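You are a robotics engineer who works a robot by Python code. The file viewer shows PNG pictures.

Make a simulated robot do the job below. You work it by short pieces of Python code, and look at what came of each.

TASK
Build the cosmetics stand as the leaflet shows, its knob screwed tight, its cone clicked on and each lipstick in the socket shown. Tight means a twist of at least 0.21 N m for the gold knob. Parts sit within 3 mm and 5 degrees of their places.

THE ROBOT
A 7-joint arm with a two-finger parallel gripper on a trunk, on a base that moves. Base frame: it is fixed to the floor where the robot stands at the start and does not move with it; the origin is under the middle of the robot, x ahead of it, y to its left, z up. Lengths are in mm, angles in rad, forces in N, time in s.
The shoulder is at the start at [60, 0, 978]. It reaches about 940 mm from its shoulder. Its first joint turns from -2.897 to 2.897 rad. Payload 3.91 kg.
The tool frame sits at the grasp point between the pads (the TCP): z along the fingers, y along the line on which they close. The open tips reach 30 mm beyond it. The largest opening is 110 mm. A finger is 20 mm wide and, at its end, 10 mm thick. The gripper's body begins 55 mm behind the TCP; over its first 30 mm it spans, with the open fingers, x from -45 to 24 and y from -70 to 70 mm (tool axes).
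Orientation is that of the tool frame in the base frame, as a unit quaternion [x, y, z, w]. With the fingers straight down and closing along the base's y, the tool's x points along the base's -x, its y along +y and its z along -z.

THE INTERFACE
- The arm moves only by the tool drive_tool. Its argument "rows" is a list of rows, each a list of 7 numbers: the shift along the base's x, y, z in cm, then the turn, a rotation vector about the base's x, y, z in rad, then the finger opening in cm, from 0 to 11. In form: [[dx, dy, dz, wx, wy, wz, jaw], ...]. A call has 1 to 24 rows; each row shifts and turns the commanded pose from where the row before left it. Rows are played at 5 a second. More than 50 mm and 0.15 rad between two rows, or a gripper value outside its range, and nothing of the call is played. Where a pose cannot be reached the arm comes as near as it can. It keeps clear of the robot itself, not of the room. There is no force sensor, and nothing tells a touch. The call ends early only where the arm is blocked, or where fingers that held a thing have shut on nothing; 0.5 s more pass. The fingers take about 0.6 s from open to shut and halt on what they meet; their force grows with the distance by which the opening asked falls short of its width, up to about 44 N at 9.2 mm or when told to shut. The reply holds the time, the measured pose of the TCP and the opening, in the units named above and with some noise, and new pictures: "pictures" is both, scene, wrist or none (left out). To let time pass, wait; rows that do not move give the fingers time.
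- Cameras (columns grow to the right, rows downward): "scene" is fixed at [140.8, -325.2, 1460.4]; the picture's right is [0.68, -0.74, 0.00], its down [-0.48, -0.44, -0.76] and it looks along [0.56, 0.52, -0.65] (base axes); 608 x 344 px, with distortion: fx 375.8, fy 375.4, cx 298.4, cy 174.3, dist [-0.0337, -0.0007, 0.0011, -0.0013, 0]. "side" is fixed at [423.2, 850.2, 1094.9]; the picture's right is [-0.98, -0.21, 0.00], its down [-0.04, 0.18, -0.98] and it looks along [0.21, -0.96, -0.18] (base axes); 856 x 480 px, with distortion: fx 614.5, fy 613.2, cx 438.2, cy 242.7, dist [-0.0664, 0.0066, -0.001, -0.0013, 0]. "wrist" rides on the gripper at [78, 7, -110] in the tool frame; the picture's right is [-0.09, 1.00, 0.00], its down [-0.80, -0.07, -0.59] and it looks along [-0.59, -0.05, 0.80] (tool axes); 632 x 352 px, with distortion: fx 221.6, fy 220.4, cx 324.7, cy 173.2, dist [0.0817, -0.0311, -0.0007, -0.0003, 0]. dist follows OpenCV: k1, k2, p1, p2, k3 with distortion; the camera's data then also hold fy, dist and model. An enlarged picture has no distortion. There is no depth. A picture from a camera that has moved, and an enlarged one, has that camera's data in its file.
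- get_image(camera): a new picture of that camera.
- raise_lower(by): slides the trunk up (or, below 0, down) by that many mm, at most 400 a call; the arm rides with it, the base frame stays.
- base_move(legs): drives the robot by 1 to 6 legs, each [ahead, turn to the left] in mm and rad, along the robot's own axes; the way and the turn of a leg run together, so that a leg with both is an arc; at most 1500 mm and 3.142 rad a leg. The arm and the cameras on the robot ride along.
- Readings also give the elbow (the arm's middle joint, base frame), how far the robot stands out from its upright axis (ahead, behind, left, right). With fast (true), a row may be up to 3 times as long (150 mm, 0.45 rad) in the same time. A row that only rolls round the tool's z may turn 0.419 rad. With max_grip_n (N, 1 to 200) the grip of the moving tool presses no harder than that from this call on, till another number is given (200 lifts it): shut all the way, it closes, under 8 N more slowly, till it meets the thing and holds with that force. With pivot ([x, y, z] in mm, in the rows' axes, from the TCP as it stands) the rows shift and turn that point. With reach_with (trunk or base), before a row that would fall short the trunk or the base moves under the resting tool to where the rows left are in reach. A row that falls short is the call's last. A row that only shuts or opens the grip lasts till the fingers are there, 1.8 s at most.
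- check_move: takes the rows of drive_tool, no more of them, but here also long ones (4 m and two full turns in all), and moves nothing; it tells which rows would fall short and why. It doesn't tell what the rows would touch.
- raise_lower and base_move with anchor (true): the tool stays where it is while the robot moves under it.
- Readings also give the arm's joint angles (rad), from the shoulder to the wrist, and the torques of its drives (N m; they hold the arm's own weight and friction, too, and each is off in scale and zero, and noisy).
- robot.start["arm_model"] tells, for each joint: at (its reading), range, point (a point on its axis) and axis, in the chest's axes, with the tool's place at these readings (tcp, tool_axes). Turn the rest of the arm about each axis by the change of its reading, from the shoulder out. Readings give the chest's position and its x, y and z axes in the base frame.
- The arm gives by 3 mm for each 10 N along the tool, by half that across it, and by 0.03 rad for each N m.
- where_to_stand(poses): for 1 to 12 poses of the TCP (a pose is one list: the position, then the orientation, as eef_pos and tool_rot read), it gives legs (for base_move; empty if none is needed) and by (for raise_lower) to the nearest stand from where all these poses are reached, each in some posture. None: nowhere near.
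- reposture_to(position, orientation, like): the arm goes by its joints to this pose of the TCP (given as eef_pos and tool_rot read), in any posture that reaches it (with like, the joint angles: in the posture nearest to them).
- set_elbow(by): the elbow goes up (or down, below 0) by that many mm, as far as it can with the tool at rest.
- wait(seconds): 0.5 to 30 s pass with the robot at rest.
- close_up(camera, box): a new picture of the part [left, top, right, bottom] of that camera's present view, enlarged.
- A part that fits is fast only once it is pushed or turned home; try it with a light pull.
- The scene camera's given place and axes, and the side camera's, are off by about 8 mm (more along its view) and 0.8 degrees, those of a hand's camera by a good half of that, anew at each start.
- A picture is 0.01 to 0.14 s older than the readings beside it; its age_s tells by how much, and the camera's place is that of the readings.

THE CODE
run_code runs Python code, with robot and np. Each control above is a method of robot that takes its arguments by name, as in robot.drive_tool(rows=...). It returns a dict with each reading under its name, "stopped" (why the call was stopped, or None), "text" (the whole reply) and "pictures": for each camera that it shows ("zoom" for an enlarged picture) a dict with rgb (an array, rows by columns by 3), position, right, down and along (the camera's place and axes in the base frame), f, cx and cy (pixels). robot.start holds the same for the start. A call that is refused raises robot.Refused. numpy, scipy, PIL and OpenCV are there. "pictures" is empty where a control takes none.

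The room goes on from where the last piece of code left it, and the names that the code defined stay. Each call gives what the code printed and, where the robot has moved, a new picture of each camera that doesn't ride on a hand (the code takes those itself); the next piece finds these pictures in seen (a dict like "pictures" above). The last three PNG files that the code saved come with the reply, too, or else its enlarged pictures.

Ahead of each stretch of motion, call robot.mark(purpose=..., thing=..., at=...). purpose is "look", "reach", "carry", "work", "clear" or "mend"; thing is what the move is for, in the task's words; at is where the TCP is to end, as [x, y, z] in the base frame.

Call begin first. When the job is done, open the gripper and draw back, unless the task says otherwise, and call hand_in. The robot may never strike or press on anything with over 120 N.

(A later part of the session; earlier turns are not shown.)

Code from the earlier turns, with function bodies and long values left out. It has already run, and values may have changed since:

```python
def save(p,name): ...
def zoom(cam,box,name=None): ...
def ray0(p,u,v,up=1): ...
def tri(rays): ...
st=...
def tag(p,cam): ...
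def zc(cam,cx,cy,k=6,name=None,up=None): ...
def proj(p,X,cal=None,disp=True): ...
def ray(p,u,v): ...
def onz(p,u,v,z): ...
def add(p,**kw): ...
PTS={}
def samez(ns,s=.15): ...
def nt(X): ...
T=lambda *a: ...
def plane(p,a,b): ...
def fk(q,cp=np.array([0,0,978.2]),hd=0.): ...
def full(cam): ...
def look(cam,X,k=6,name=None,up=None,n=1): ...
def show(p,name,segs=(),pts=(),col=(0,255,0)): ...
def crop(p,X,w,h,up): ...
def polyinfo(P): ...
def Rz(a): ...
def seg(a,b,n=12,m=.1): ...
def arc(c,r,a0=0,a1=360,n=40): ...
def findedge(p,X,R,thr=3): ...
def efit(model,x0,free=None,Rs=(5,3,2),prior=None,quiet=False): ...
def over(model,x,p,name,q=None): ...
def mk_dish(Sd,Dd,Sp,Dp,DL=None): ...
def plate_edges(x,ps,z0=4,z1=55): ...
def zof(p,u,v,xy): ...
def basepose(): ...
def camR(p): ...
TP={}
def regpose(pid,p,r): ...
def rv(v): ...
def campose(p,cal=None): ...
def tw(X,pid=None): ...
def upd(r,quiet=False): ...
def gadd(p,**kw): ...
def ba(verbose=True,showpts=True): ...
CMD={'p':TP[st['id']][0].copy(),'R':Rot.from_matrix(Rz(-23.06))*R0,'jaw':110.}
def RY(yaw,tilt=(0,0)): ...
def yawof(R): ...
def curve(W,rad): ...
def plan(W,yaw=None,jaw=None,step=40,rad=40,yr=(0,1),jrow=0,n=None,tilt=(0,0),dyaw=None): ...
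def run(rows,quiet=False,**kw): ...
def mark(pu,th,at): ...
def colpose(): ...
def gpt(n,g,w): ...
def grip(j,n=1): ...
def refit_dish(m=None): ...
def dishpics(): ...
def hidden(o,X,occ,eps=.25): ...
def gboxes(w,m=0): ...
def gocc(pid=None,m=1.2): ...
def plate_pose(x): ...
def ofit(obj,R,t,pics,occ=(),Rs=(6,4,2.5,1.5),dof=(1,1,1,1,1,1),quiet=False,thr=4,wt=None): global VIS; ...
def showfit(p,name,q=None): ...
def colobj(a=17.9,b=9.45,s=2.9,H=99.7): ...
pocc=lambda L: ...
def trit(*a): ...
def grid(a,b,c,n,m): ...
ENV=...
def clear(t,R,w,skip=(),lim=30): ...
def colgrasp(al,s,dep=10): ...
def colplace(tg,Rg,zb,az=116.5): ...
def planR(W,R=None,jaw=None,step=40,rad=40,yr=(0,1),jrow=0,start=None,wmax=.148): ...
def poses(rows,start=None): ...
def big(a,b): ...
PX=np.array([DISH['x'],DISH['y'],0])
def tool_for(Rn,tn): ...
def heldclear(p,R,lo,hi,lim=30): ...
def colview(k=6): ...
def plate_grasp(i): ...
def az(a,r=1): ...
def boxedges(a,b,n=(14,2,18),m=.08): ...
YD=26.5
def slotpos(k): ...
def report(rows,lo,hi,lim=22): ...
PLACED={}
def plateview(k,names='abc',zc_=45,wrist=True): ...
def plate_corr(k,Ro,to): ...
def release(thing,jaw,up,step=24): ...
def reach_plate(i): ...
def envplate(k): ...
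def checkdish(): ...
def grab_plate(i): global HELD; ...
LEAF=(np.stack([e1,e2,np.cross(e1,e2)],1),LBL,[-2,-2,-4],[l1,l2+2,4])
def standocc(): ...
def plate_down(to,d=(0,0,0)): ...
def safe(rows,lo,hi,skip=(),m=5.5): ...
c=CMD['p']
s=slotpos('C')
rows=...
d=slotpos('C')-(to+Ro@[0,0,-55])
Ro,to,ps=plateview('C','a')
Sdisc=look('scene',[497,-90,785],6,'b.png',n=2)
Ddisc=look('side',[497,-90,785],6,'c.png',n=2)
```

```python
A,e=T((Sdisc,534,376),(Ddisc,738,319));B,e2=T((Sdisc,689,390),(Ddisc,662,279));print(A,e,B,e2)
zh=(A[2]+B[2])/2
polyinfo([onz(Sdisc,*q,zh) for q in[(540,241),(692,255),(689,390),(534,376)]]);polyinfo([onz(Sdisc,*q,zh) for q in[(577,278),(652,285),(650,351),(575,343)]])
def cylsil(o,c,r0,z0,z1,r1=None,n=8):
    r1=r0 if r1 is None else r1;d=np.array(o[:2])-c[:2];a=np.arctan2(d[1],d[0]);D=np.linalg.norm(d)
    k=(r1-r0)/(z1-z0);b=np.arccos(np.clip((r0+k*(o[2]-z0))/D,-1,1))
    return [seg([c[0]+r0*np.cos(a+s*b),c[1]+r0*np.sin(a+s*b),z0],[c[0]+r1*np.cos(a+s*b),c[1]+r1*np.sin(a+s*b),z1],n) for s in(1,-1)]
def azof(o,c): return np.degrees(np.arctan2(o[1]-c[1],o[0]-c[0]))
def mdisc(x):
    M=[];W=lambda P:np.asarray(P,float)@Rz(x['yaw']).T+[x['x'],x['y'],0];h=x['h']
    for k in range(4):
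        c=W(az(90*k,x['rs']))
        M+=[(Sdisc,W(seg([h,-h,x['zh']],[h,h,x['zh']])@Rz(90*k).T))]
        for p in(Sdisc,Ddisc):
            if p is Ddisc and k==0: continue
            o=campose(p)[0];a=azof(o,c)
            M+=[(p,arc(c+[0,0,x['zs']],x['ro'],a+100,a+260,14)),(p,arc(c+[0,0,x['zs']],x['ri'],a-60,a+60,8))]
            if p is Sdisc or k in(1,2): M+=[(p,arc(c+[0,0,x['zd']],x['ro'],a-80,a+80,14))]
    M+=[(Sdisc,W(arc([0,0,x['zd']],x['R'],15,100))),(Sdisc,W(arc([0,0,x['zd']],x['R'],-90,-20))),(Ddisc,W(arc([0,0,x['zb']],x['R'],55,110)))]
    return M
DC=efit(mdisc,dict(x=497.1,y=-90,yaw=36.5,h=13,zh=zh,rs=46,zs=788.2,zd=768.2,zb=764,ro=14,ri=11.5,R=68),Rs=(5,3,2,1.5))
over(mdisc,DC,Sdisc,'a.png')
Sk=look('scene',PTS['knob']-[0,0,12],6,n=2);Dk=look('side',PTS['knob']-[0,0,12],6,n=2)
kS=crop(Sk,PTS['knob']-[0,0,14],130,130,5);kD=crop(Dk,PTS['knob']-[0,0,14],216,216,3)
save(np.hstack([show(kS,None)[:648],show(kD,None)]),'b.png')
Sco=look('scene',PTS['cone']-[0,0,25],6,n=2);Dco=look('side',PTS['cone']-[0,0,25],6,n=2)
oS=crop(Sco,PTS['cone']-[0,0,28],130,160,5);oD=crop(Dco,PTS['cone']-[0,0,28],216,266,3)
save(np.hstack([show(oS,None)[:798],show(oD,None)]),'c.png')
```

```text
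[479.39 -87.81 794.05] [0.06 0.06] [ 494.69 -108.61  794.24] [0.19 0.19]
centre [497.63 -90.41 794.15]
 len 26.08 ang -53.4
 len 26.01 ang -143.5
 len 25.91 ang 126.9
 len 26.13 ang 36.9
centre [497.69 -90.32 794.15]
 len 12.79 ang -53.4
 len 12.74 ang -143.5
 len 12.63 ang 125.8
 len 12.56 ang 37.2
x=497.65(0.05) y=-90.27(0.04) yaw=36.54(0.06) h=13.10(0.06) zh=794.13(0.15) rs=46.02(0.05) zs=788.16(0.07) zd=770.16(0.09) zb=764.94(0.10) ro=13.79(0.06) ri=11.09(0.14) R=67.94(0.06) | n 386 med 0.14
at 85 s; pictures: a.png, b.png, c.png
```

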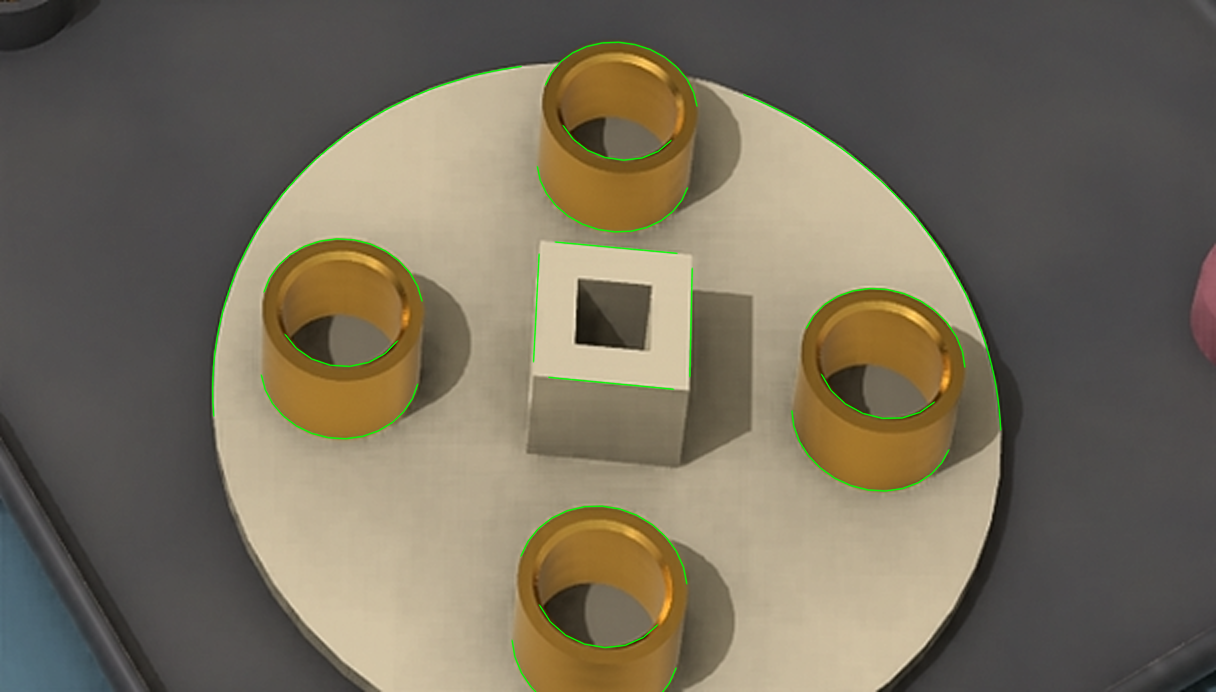

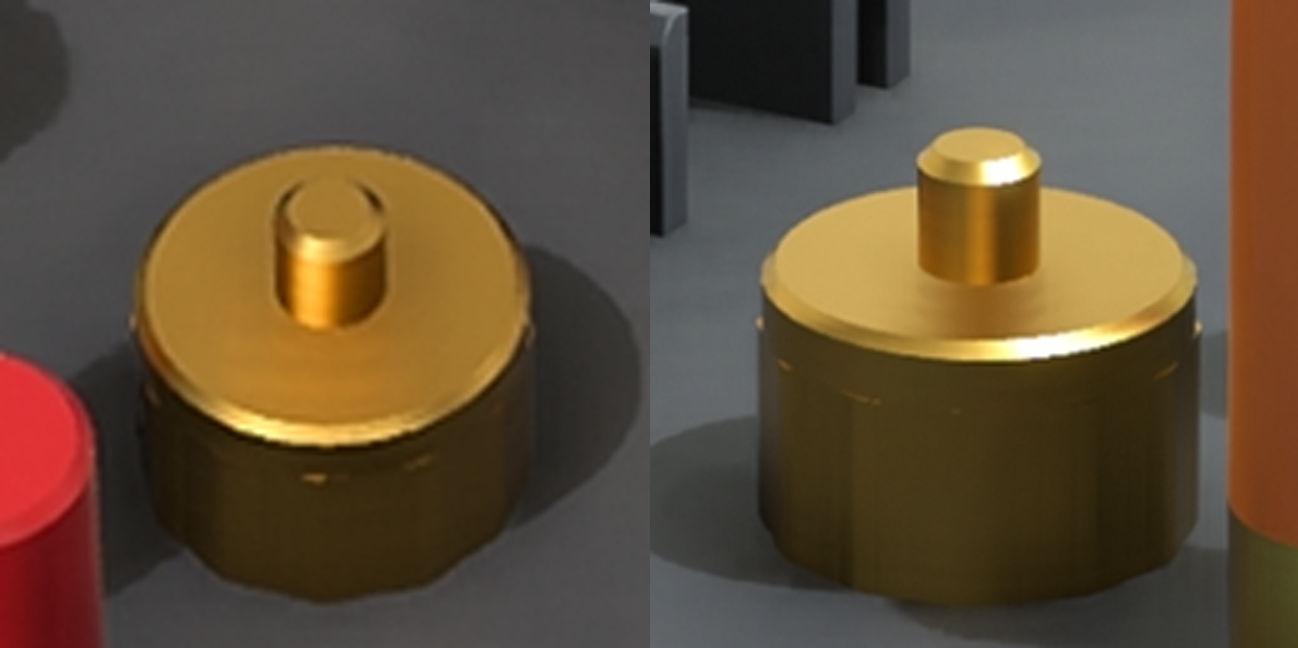

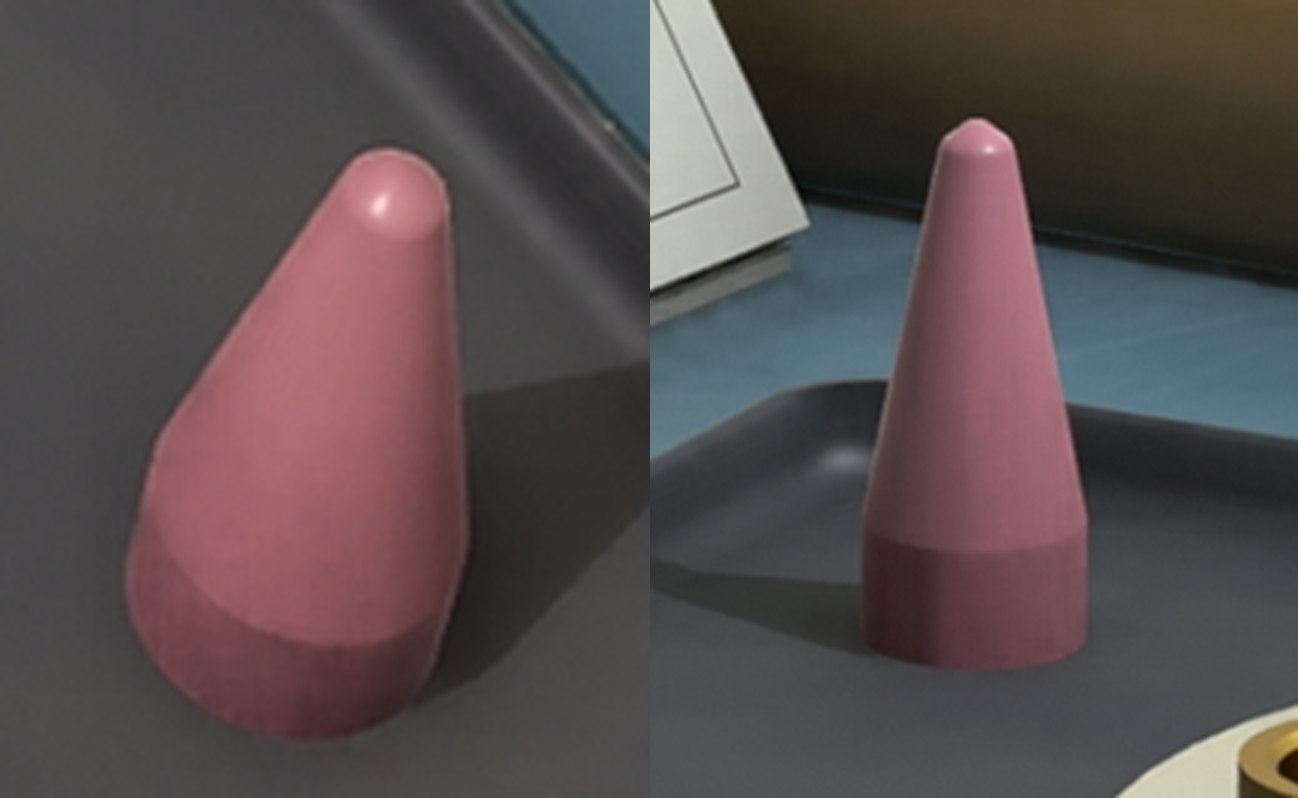

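```python
PLACED['C']=(Rz(YD+180),slotpos('C')+[0,0,875.5]);envplate('C')
for n_ in('orange','teal','red','black'): ENV[n_]=np.concatenate([arc(PTS[n_]-[0,0,dz],9.5,n=16) for dz in np.linspace(0,70,15)])
ENV['cone']=np.concatenate([arc(PTS['cone']-[0,0,dz],3+dz*.16,n=12) for dz in np.linspace(0,50,11)])
release('purple plate',24,42)
g=np.array([DC['x'],DC['y'],803.5]);c=CMD['p'];mark('reach','top tray with sockets',g)
rows=planR([c+[-30,-5,30],[g[0],g[1],915],g+[-.5,-.7,0]],RY(DC['yaw']+.12),jaw=35.5,rad=[30,60],step=38)
safe(rows,None,None);run(rows)
def discobj():
    h=13.05;H=29.15;B=[([-h,-h,5],[h,h,H])]
    def edges(o):
        E=boxedges([-h,-h,5.2],[h,h,H],(6,6,6),.15);a=azof(o,[0,0]);E+=[arc([0,0,0],67.95,a-85,a+85,50),arc([0,0,5.15],67.95,a+95,a+130,10),arc([0,0,5.15],67.95,a-130,a-95,10)]+cylsil(o,np.zeros(2),67.95,0,5.15,n=3)
        for k in range(4):
            c=az(90*k,46);a=azof(o,c);E+=cylsil(o,c[:2],13.8,5.2,23.2)+[arc(c+[0,0,23.2],13.8,a+100,a+260,12),arc(c+[0,0,5.15],13.8,a-80,a+80,12)]
        return E
    for k in range(4):
        c=az(90*k,46);B+=[(c+[-9.6,-9.6,5],c+[9.6,9.6,23.2]),(c+[-12.6,-5,5],c+[12.6,5,23.2]),(c+[-5,-12.6,5],c+[5,12.6,23.2])]
    return dict(boxes=B,edges=edges)
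DISC=discobj()
W=look('wrist',g-[0,0,22],1.9);Rd,td=ofit(DISC,Rz(DC['yaw']),np.array([DC['x'],DC['y'],765]),[W],gocc(),dof=(1,1,0,0,0,1));t,R=TP[st['id']];print((td+[0,0,20]-t)@R);showfit(W,'a.png')
CR,Ct,dp=checkdish();look('side',PX+[0,0,835],3.5,'b.png');
```

```text
19 {'g:column': 28.1, 'g:placedC': 23.2, 'g:table': 13.5} every row is in reach
t 90.3 pos [496.5 -91.3 803.5] yaw,ty,tx [36.47  0.18 -0.18] w 36.0 stop None
  q [0.693, 0.49, 0.065, 2.147, -0.07, 0.506, -1.614] tau [-0.35, -15.88, 0.61, -5.65, -0.01, -0.07, -0.04] elbow [384.7, 77.7, 1296.3] chest [232.0, 290.6, 978.0]
  mean pose [497.15 -90.67 803.35] [36.51  0.16 -0.11] id 33
  cmd [497.15 -90.97 803.5 ] 36.66 rows 19
t [498.84 -90.49 765.  ] ypr [36.47  0.   -0.  ] sd [0.06 0.05 0.08] n [172] med 0.11
[-1.53 -0.86 18.35]
t [914.06 160.9  776.15] ypr [26.39 -0.05 -0.06] sd [0.12 0.18 0.07 0.11 0.09 0.32] n [144, 81, 127, 91] med 0.33
x=914.49(0.10) y=160.40(0.09) yaw=26.52(0.13) | n 107 med 0.24
at 90 s; pictures: scene, side, a.png, b.png
```

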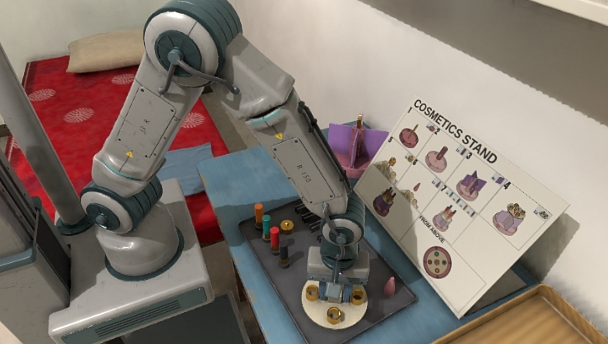

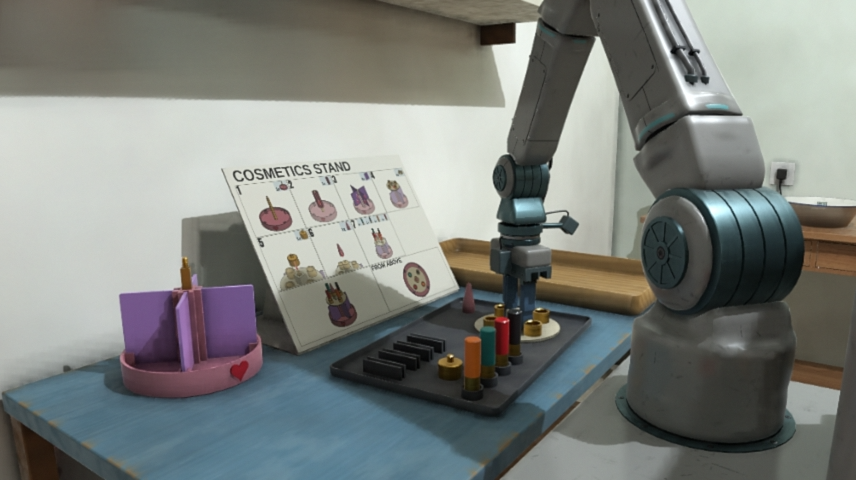

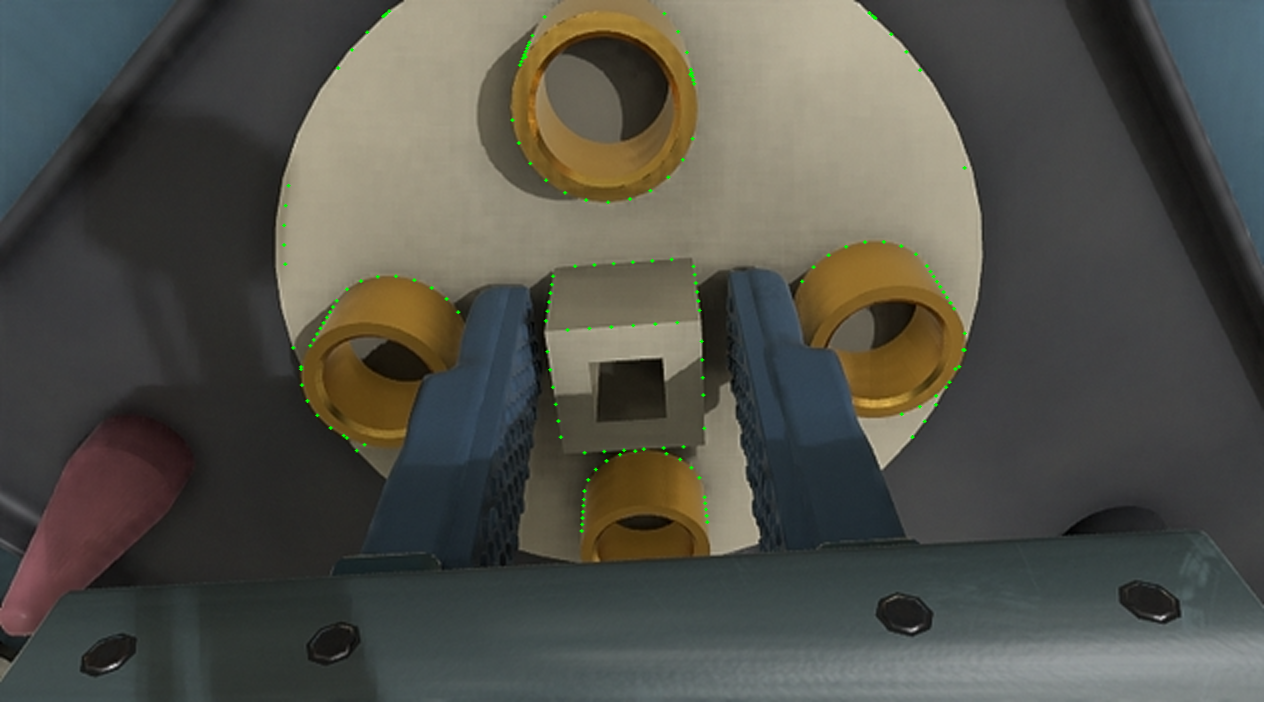

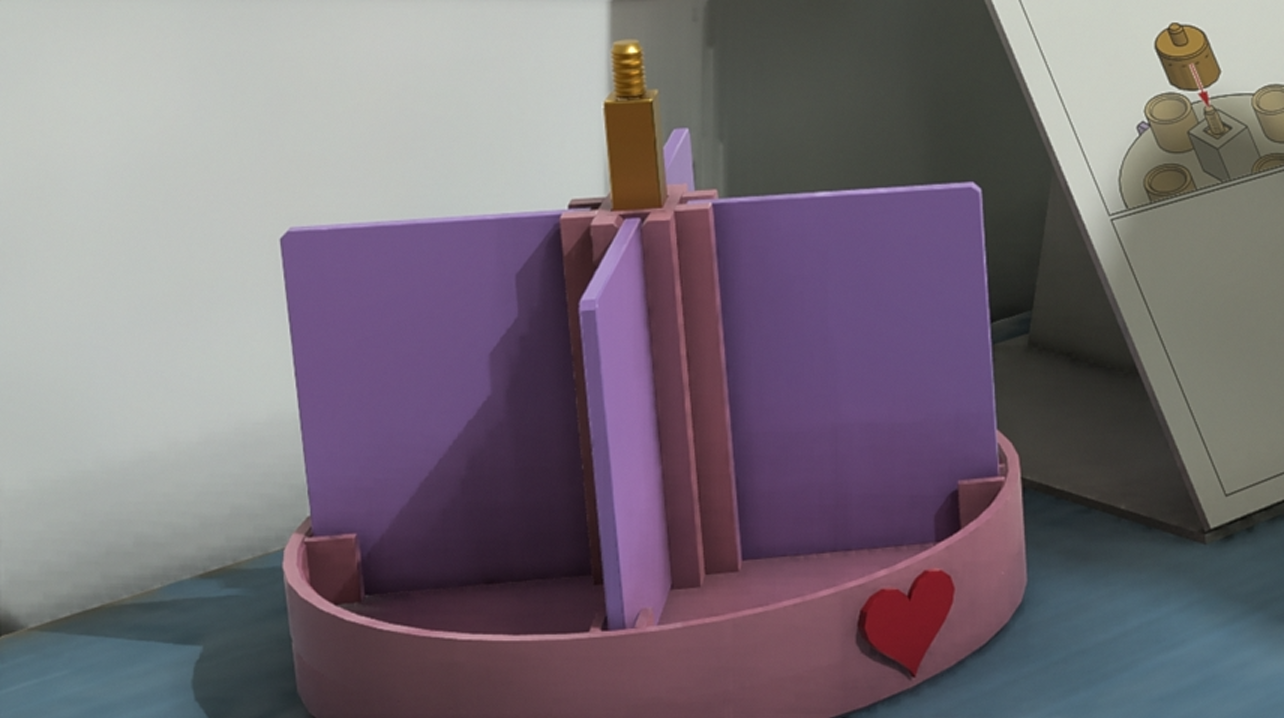

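```python
run(grip(0))
W=look('wrist',g-[0,0,22],1.9);Rd,td=ofit(DISC,Rd,td,[W],gocc(),dof=(1,1,0,0,0,1));t,R=TP[st['id']];HELD=(R.T@Rd,(td-t)@R);print(HELD[1])
assert 24<st['w']<27
th,Rh=tool_for(Rz(YD),PX+[0,0,925]);c=CMD['p']
rows=planR([[c[0],c[1],935],[790,140,th[2]+18],th+[-.5,-.7,18],th+[-.5,-.7,0]],RY(YD+.15),rad=[80,80,18],yr=(.2,.8),step=33)+grip(0)
def discclear(rows):
    mn={}
    for p,R in poses(rows):
        to=p+R@HELD[1]
        for k,P in ENV.items():
            Q=P-to;d=np.hypot(np.maximum(np.hypot(Q[:,0],Q[:,1])-68,0),np.maximum(np.maximum(-Q[:,2],Q[:,2]-29),0)).min();mn[k]=min(mn.get(k,99),round(float(d),1))
    print(mn);return mn
mn=discclear(rows);assert min(mn.values())>5 and mn['leaflet']>30
safe(rows,None,None)
mark('carry','top tray with sockets',th-[0,0,49]);run(rows)
def discview(names='abc'):
    t,R=TP[st['id']];Ro,to=R@HELD[0],t+R@HELD[1]
    ps=[look('scene',to+[0,0,5],6,n=2),look('side',to+[0,0,10],6,n=2),look('wrist',to+[0,0,20],1.9)]
    Ro,to=ofit(DISC,Ro,to,ps[:2],gocc()+[LEAF]);print('err',to-PX,'in tool',(to-t)@R)
    for p,n_ in zip(ps,names): showfit(p,n_+'.png')
    return Ro,to,ps
Ro,to,ps=discview('ab')
```

```text
t 90.8 pos [496.6 -91.3 803.2] yaw,ty,tx [36.47  0.18 -0.18] w 25.2 stop None
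  q [0.693, 0.49, 0.065, 2.147, -0.07, 0.506, -1.614] tau [0.49, -16.91, 0.51, -5.03, 0.01, -0.1, -0.06] elbow [384.7, 77.7, 1296.3] chest [232.1, 290.6, 978.0]
  mean pose [497.31 -90.73 803.05] [36.51  0.16 -0.11] id 34
  cmd [497.15 -90.97 803.5 ] 36.66 rows 1
t [498.36 -90.18 765.  ] ypr [36.49  0.   -0.  ] sd [0.06 0.05 0.08] n [174] med 0.11
[-1.3  -0.19 38.05]
{'leaflet': 43.5, 'rim': 99, 'dish': 99, 'post': 5.6, 'wall': 69.1, 'column': 49.5, 'placedA': 49.5, 'placedD': 49.5, 'placedB': 49.5, 'placedC': 49.5, 'orange': 99, 'teal': 99, 'red': 93.4, 'black': 60.2, 'cone': 37.6}
26 {'g:table': 15.2, 'g:post': 18.3} every row is in reach
t 96.7 pos [914.8 159.8 960.8] yaw,ty,tx [26.71 -0.03 -0.11] w 25.2 stop None
  q [-0.093, 0.773, 0.278, 1.093, -0.204, 1.3, -0.518] tau [0.02, -24.51, 1.69, -8.75, 0.03, 0.02, -0.05] elbow [566.4, 188.3, 1224.3] chest [232.4, 290.6, 978.1]
  mean pose [913.88 160.22 961.67] [26.67  0.01 -0.14] id 35
  cmd [912.69 159.63 963.05] 26.65 rows 26
t [915.1  161.25 923.93] ypr [26.65 -0.13 -0.15] sd [0.05 0.06 0.04 0.06 0.06 0.08] n [190, 200] med 0.17
err [  0.78   0.57 923.93] in tool [-1.6   0.46 37.75]
at 97 s; pictures: scene, side, a.png, b.png
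```

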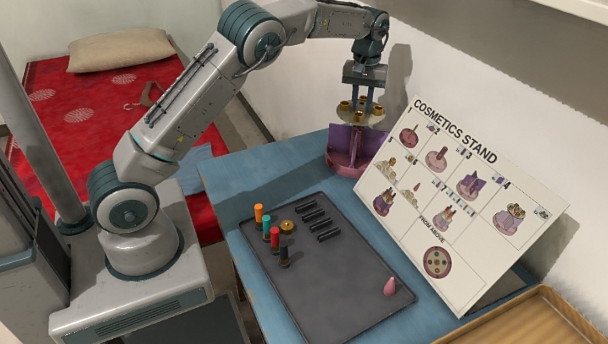

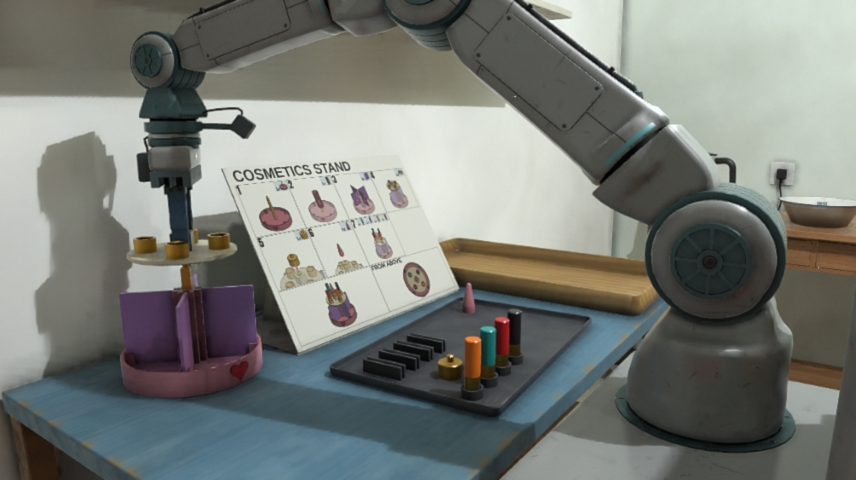

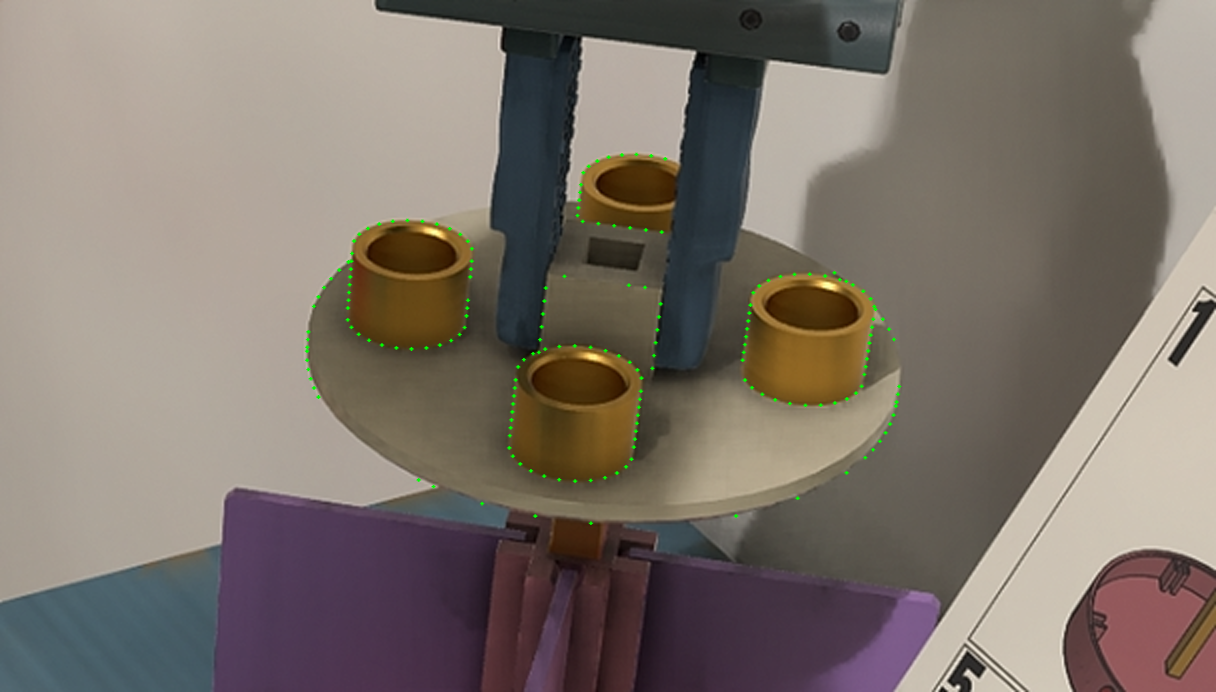

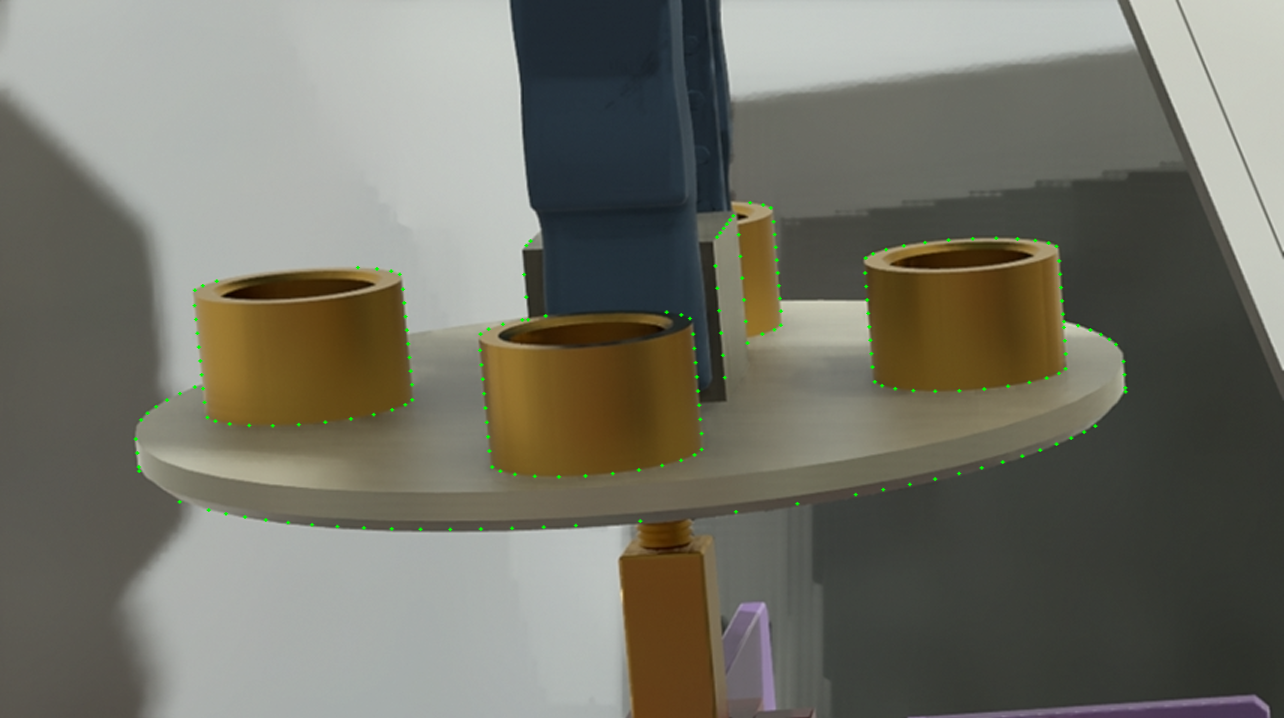

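```python
d=(PX-to)*[.9,.9,0];z0=to[2]
run(planR([CMD['p']+d+[0,0,-4],CMD['p']+d+[0,0,-28]],step=8,rad=3))
Ro,to,ps=discview('ab')
assert abs(to[2]-(z0-28))<1.5
run(planR([CMD['p']+[0,0,-(to[2]-875.6)]],step=8))
Ro,to,ps=discview('abc')
```

```text
t 98.1 pos [912.4 161.7 934.8] yaw,ty,tx [26.71 -0.16 -0.2 ] w 25.2 stop None
  q [-0.089, 0.791, 0.274, 1.143, -0.208, 1.234, -0.513] tau [0.16, -25.19, 1.89, -8.55, 0.02, -0.01, -0.06] elbow [570.3, 186.0, 1218.2] chest [232.3, 290.7, 978.1]
  mean pose [912.61 161.48 934.61] [26.64 -0.09 -0.18] id 36
  cmd [911.98 159.11 935.05] 26.65 rows 5
t [914.32 161.28 896.04] ypr [26.66 -0.14 -0.17] sd [0.05 0.06 0.04 0.06 0.06 0.08] n [194, 196] med 0.16
err [  0.     0.6  896.04] in tool [-1.44 -0.81 38.58]
t 99.1 pos [913.1 160.5 914.4] yaw,ty,tx [26.6  -0.14 -0.09] w 25.2 stop None
  q [-0.089, 0.805, 0.269, 1.173, -0.211, 1.189, -0.51] tau [-0.62, -23.33, 1.78, -7.39, 0.1, 0.45, -0.05] elbow [572.7, 183.5, 1214.2] chest [232.1, 290.7, 978.1]
  mean pose [912.35 161.53 914.87] [26.64 -0.09 -0.14] id 37
  cmd [911.98 159.11 914.61] 26.65 rows 4
t [913.78 160.84 876.83] ypr [26.66 -0.23 -0.23] sd [0.05 0.06 0.04 0.07 0.06 0.08] n [186, 207] med 0.2
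err [ -0.53   0.16 876.83] in tool [-0.96 -1.15 38.05]
at 99 s; pictures: scene, side, a.png, b.png, c.png
```

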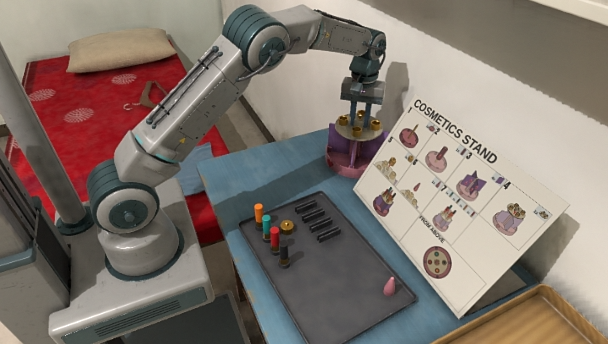

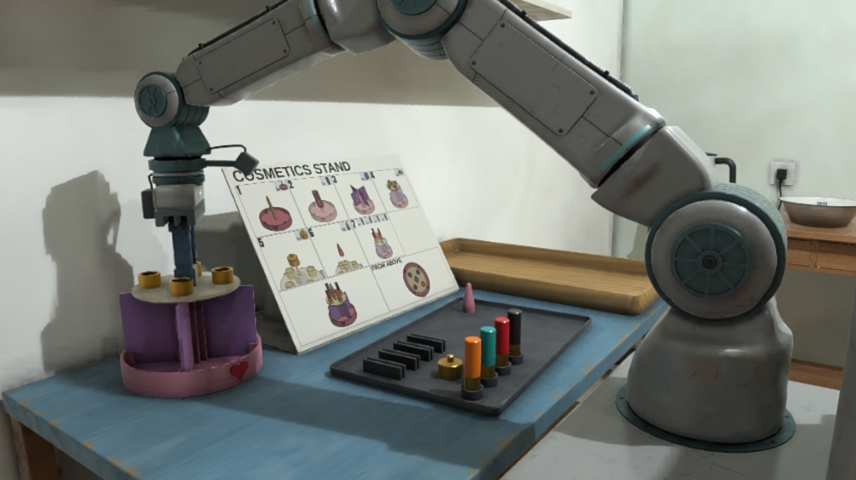

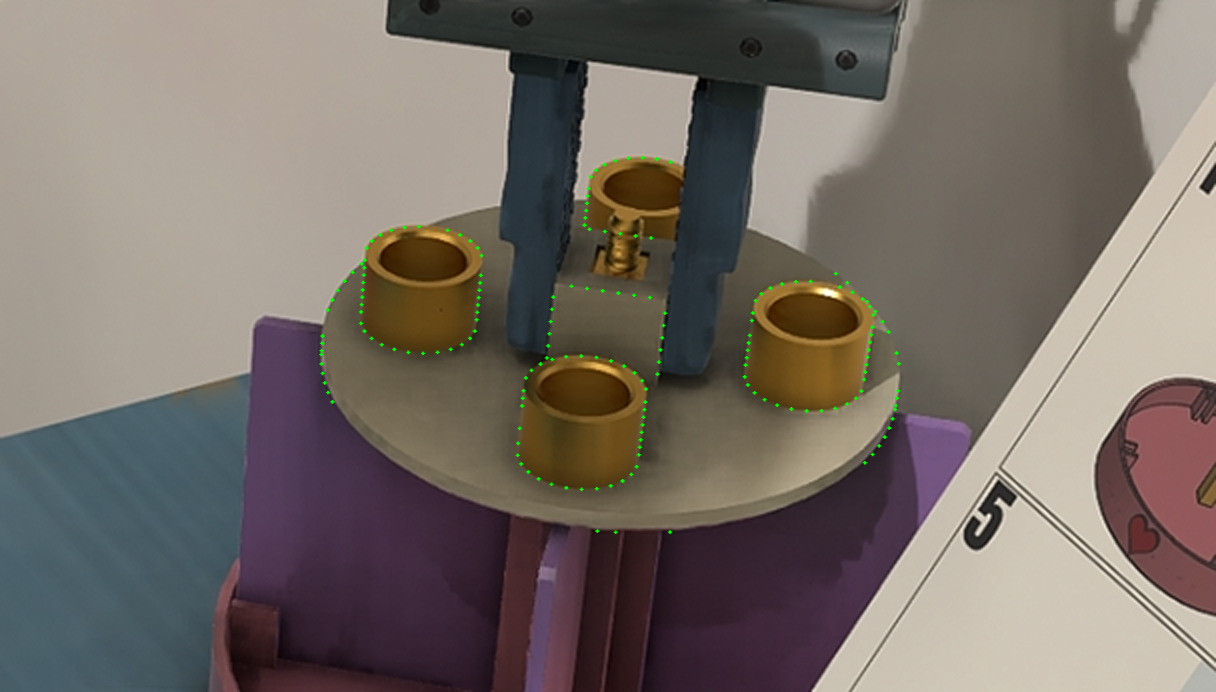

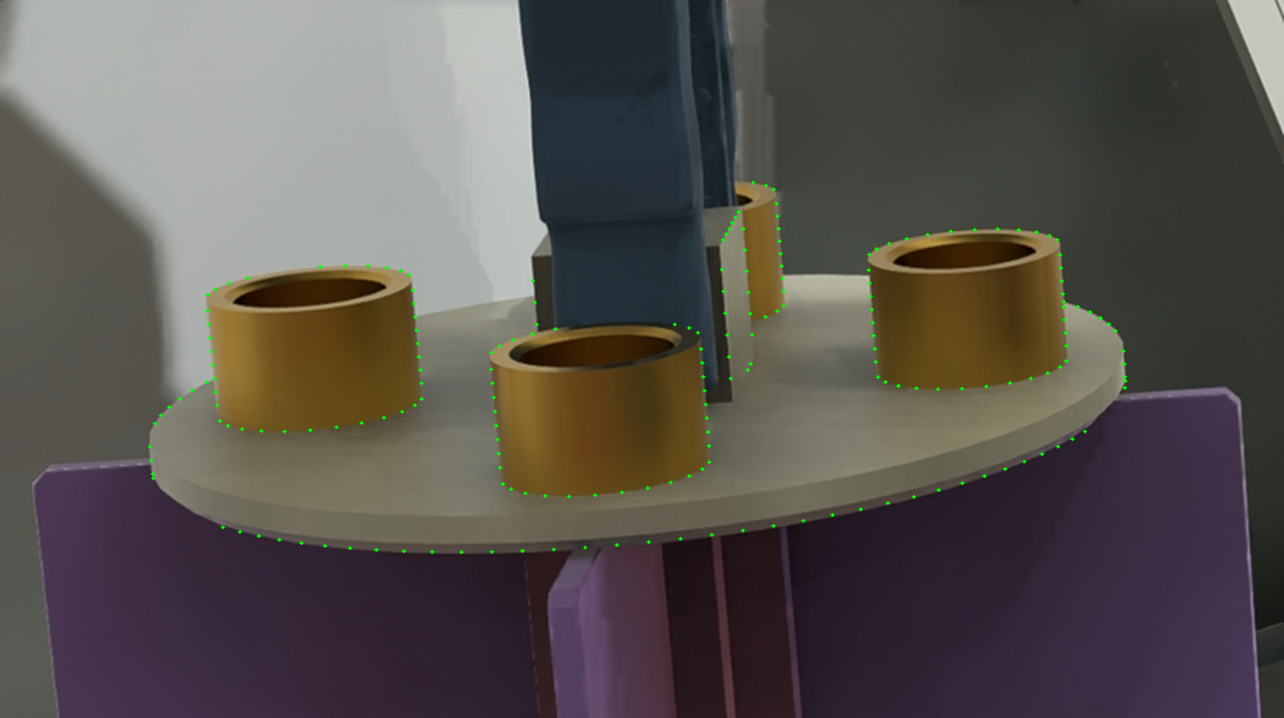

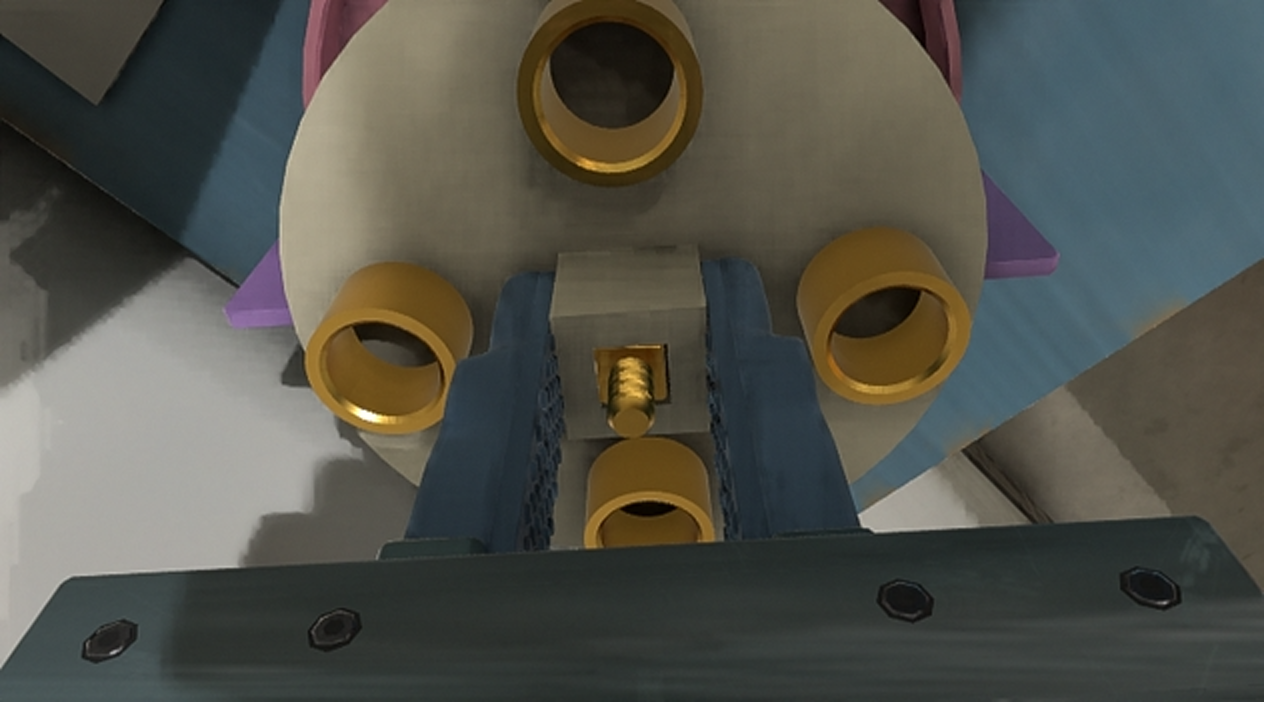

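```python
def mknob(x):
    M=[];c=np.array([x['x'],x['y'],0])
    for p in(Sk,Dk):
        o=campose(p)[0];a=azof(o,c)
        M+=[(p,E) for E in cylsil(o,c[:2],x['r'],x['zb'],x['zt']-5)+cylsil(o,c[:2],x['rp'],x['zt'],x['zp']-1.2)]
        M+=[(p,arc(c+[0,0,x['zb']],x['r']-.15,a-70,a+70,14)),(p,arc(c+[0,0,x['zt']],x['rp'],a-70,a+70,8)),(p,arc(c+[0,0,x['zt']-1],x['r2'],a-70,a+70,14))]
        if p is Dk: M+=[(p,arc(c+[0,0,x['zp']],x['rp']-1.1,a+120,a+240,6)),(p,arc(c+[0,0,x['zt']],x['r2']-1,a+105,a+150,6)),(p,arc(c+[0,0,x['zt']],x['r2']-1,a-150,a-105,6))]
    return M
KN=efit(mknob,dict(x=PTS['knob'][0],y=PTS['knob'][1],r=14.3,r2=14.1,rp=4,zb=765,zt=785,zp=793),Rs=(5,3,2,1.5))
def mcone(x):
    M=[];c=np.array([x['x'],x['y'],0])
    for p in(Sco,Dco):
        o=campose(p)[0];a=azof(o,c)
        M+=[(p,E) for E in cylsil(o,c[:2],x['r'],x['zb'],x['zc'])+cylsil(o,c[:2],x['r'],x['zc'],812,x['r2'],16)]
        M+=[(p,arc(c+[0,0,x['zb']],x['r'],a-70,a+70,14)),(p,arc(c+[0,0,x['zc']],x['r'],a-70,a+70,14))]
    return M
CO=efit(mcone,dict(x=PTS['cone'][0],y=PTS['cone'][1],r=11,r2=4,zb=765,zc=777),Rs=(6,3,2,1.5));print(zof(oD,975-650,118,[CO['x'],CO['y']]))
release('top tray with sockets',35.5,48)
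Rd,td=ofit(DISC,Ro,to,[look('scene',to+[0,0,5],6,n=2),look('side',to+[0,0,10],6,'b.png',n=2)],gocc()+[LEAF])
ENV['disc']=np.concatenate([arc(td+[0,0,5],r_,n=60) for r_ in(20,35,50,68)]+[arc(td+az(YD+90*k,46)+[0,0,23.2],13.8,n=24) for k in range(4)])
g=np.array([KN['x'],KN['y'],798.]);c=CMD['p'];mark('reach','gold knob',g)
rows=planR([c+[-90,-10,10],[g[0],g[1],925],g+[-.3,-1,0]],RY(120),jaw=42,rad=[30,60],step=34,yr=(0,.88))
safe(rows,None,None);run(rows)
def knobobj():
    H=KN['zt']-KN['zb'];P=KN['zp']-KN['zb'];c=np.zeros(3)
    def edges(o):
        a=azof(o,c)
        return cylsil(o,c[:2],KN['r'],0,H-5)+cylsil(o,c[:2],KN['rp'],H,P-1.2)+[arc(c,KN['r']-.15,a-70,a+70,18),arc([0,0,H],KN['rp'],a-70,a+70,8),arc([0,0,H-1],KN['r2'],a-70,a+70,18),arc([0,0,H],KN['r2']-1,a+105,a+150,6),arc([0,0,H],KN['r2']-1,a-150,a-105,6)]
    return dict(boxes=[],edges=edges)
KNOB=knobobj()
W=look('wrist',g-[0,0,20],3.5);Rk,tk=ofit(KNOB,np.eye(3),np.array([KN['x'],KN['y'],KN['zb']]),[W],gocc(),dof=(1,1,0,0,0,0));t,R=TP[st['id']];print((tk-t)@R);showfit(W,'a.png')
```

```text
x=567.36(0.06) y=112.79(0.12) r=14.72(0.10) r2=14.62(0.14) rp=4.49(0.06) zb=765.00(0.34) zt=784.60(0.10) zp=792.81(0.11) | n 111 med 0.21
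x=588.67(0.06) y=-164.73(0.05) r=11.03(0.06) r2=4.05(0.09) zb=764.28(0.09) zc=776.22(0.09) | n 149 med 0.08
(np.float64(816.6989549670016), np.float64(0.153740659032125))
t [913.88 160.82 876.8 ] ypr [26.62 -0.04 -0.1 ] sd [0.05 0.06 0.04 0.06 0.06 0.07] n [215, 233] med 0.16
19 {'g:post': 22.3, 'g:teal': 16.3, 'g:red': 15.4, 'g:table': 8.0, 'g:orange': 25.6} every row is in reach
t 104.5 pos [567.5 113.2 797.4] yaw,ty,tx [119.59  -0.33   0.34] w 42.6 stop None
  q [0.443, 0.384, 0.377, 2.443, -0.379, 0.363, -2.224] tau [-0.41, -11.88, 1.05, -3.95, -0.04, -0.09, -0.03] elbow [414.2, 144.0, 1317.0] chest [232.0, 290.7, 978.1]
  mean pose [567.27 114.35 797.93] [119.62  -0.22   0.34] id 39
  cmd [567.06 111.79 798.  ] 120.0 rows 19
t [566.94 113.15 765.  ] ypr [ 0.  0. -0.] sd [0.09 0.15] n [51] med 0.31
[ 0.98  1.1  32.93]
at 105 s; pictures: scene, side, b.png, a.png
```

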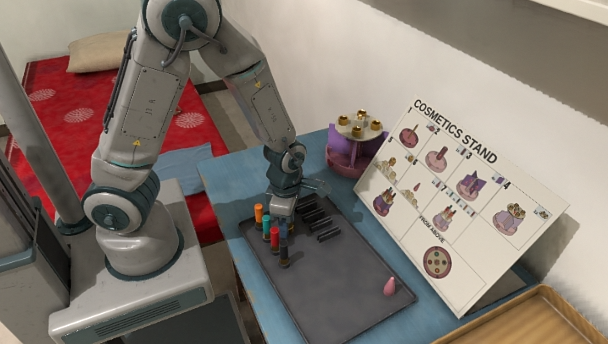

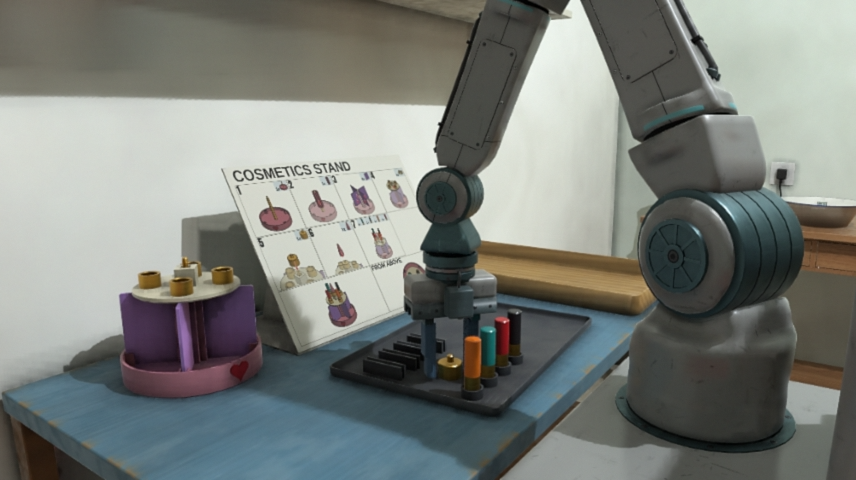

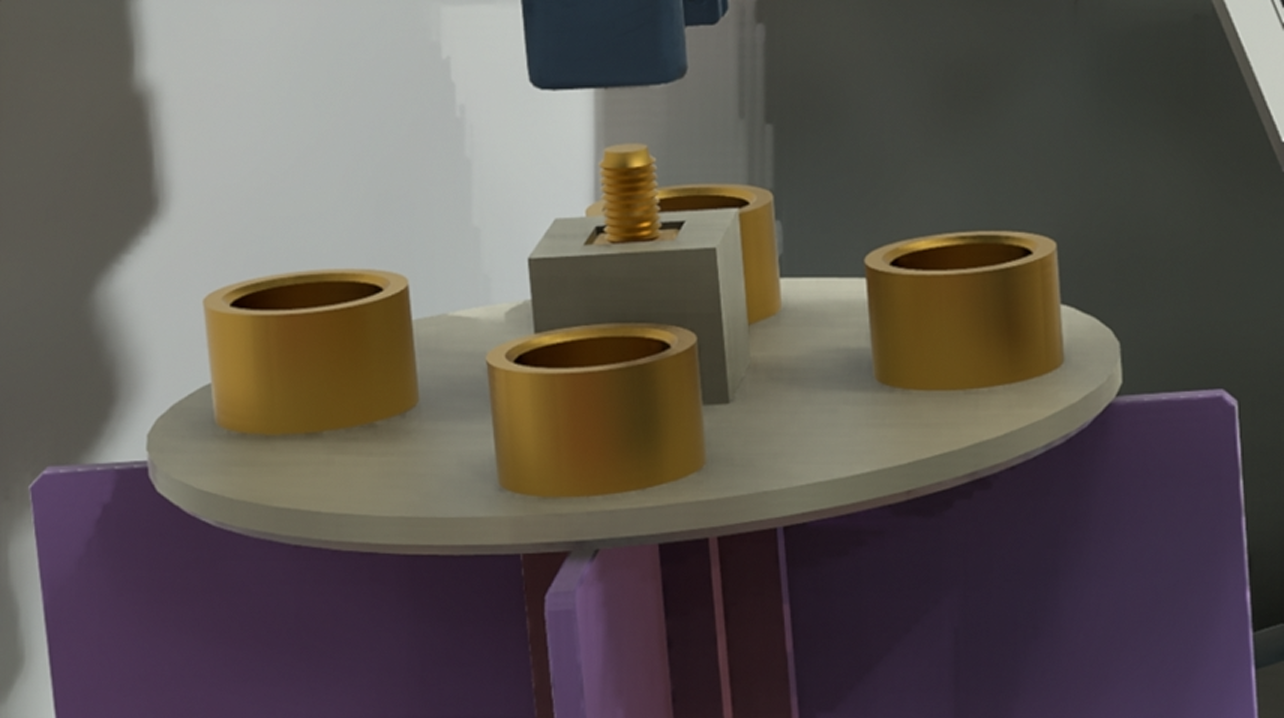

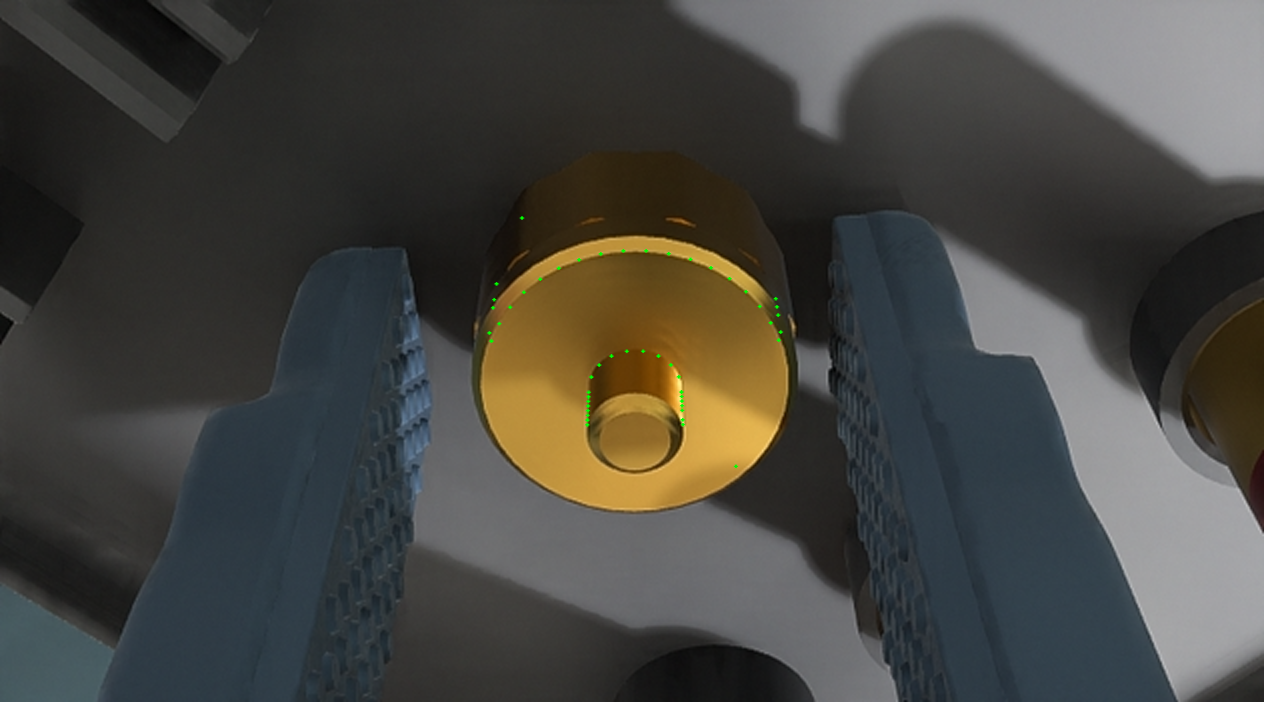

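```python
def knob_in_tool(W,z0,free=('x','y','z'),x0=0,y0=0):
    t,R=TP[W['pid']]
    def m(x):
        c=np.array([x['x'],x['y'],x['z']]);f=lambda P:P@R.T+t
        return [(W,f(arc(c,x['r1'],-65,65,20))),(W,f(arc(c,x['r1'],125,235,20))),(W,f(arc(c+[0,0,1],x['r1']+1,-60,60,20))),(W,f(arc(c,x['rp'],-70,70,10))),(W,f(arc(c-[0,0,x['hp']],x['rq'],0,340,18)))]
    x=efit(m,dict(KM,x=x0,y=y0,z=z0),free=list(free),Rs=(5,3,2));over(m,x,W,'a.png');return x
KM=dict(r1=13.5,rp=4,rq=2.95,hp=8.1)
t,R=TP[39];print((onz(W,635,381,784.6)-t)@R,(onz(W,635,441,792.7)-t)@R)
q=(onz(W,635,441,792.7)-t)@R
x=knob_in_tool(W,13.2,('x','y','r1','rp','rq','hp'),q[0],q[1]);KM.update({k:x[k] for k in KM})
```

```text
[ 1.93  1.09 13.32] [0.46 0.92 5.23]
x=0.37(0.06) y=0.88(0.07) r1=14.08(0.05) rp=5.06(0.16) rq=3.46(0.08) hp=8.18(0.16) | n 70 med 0.2
at 105 s; pictures: a.png
```

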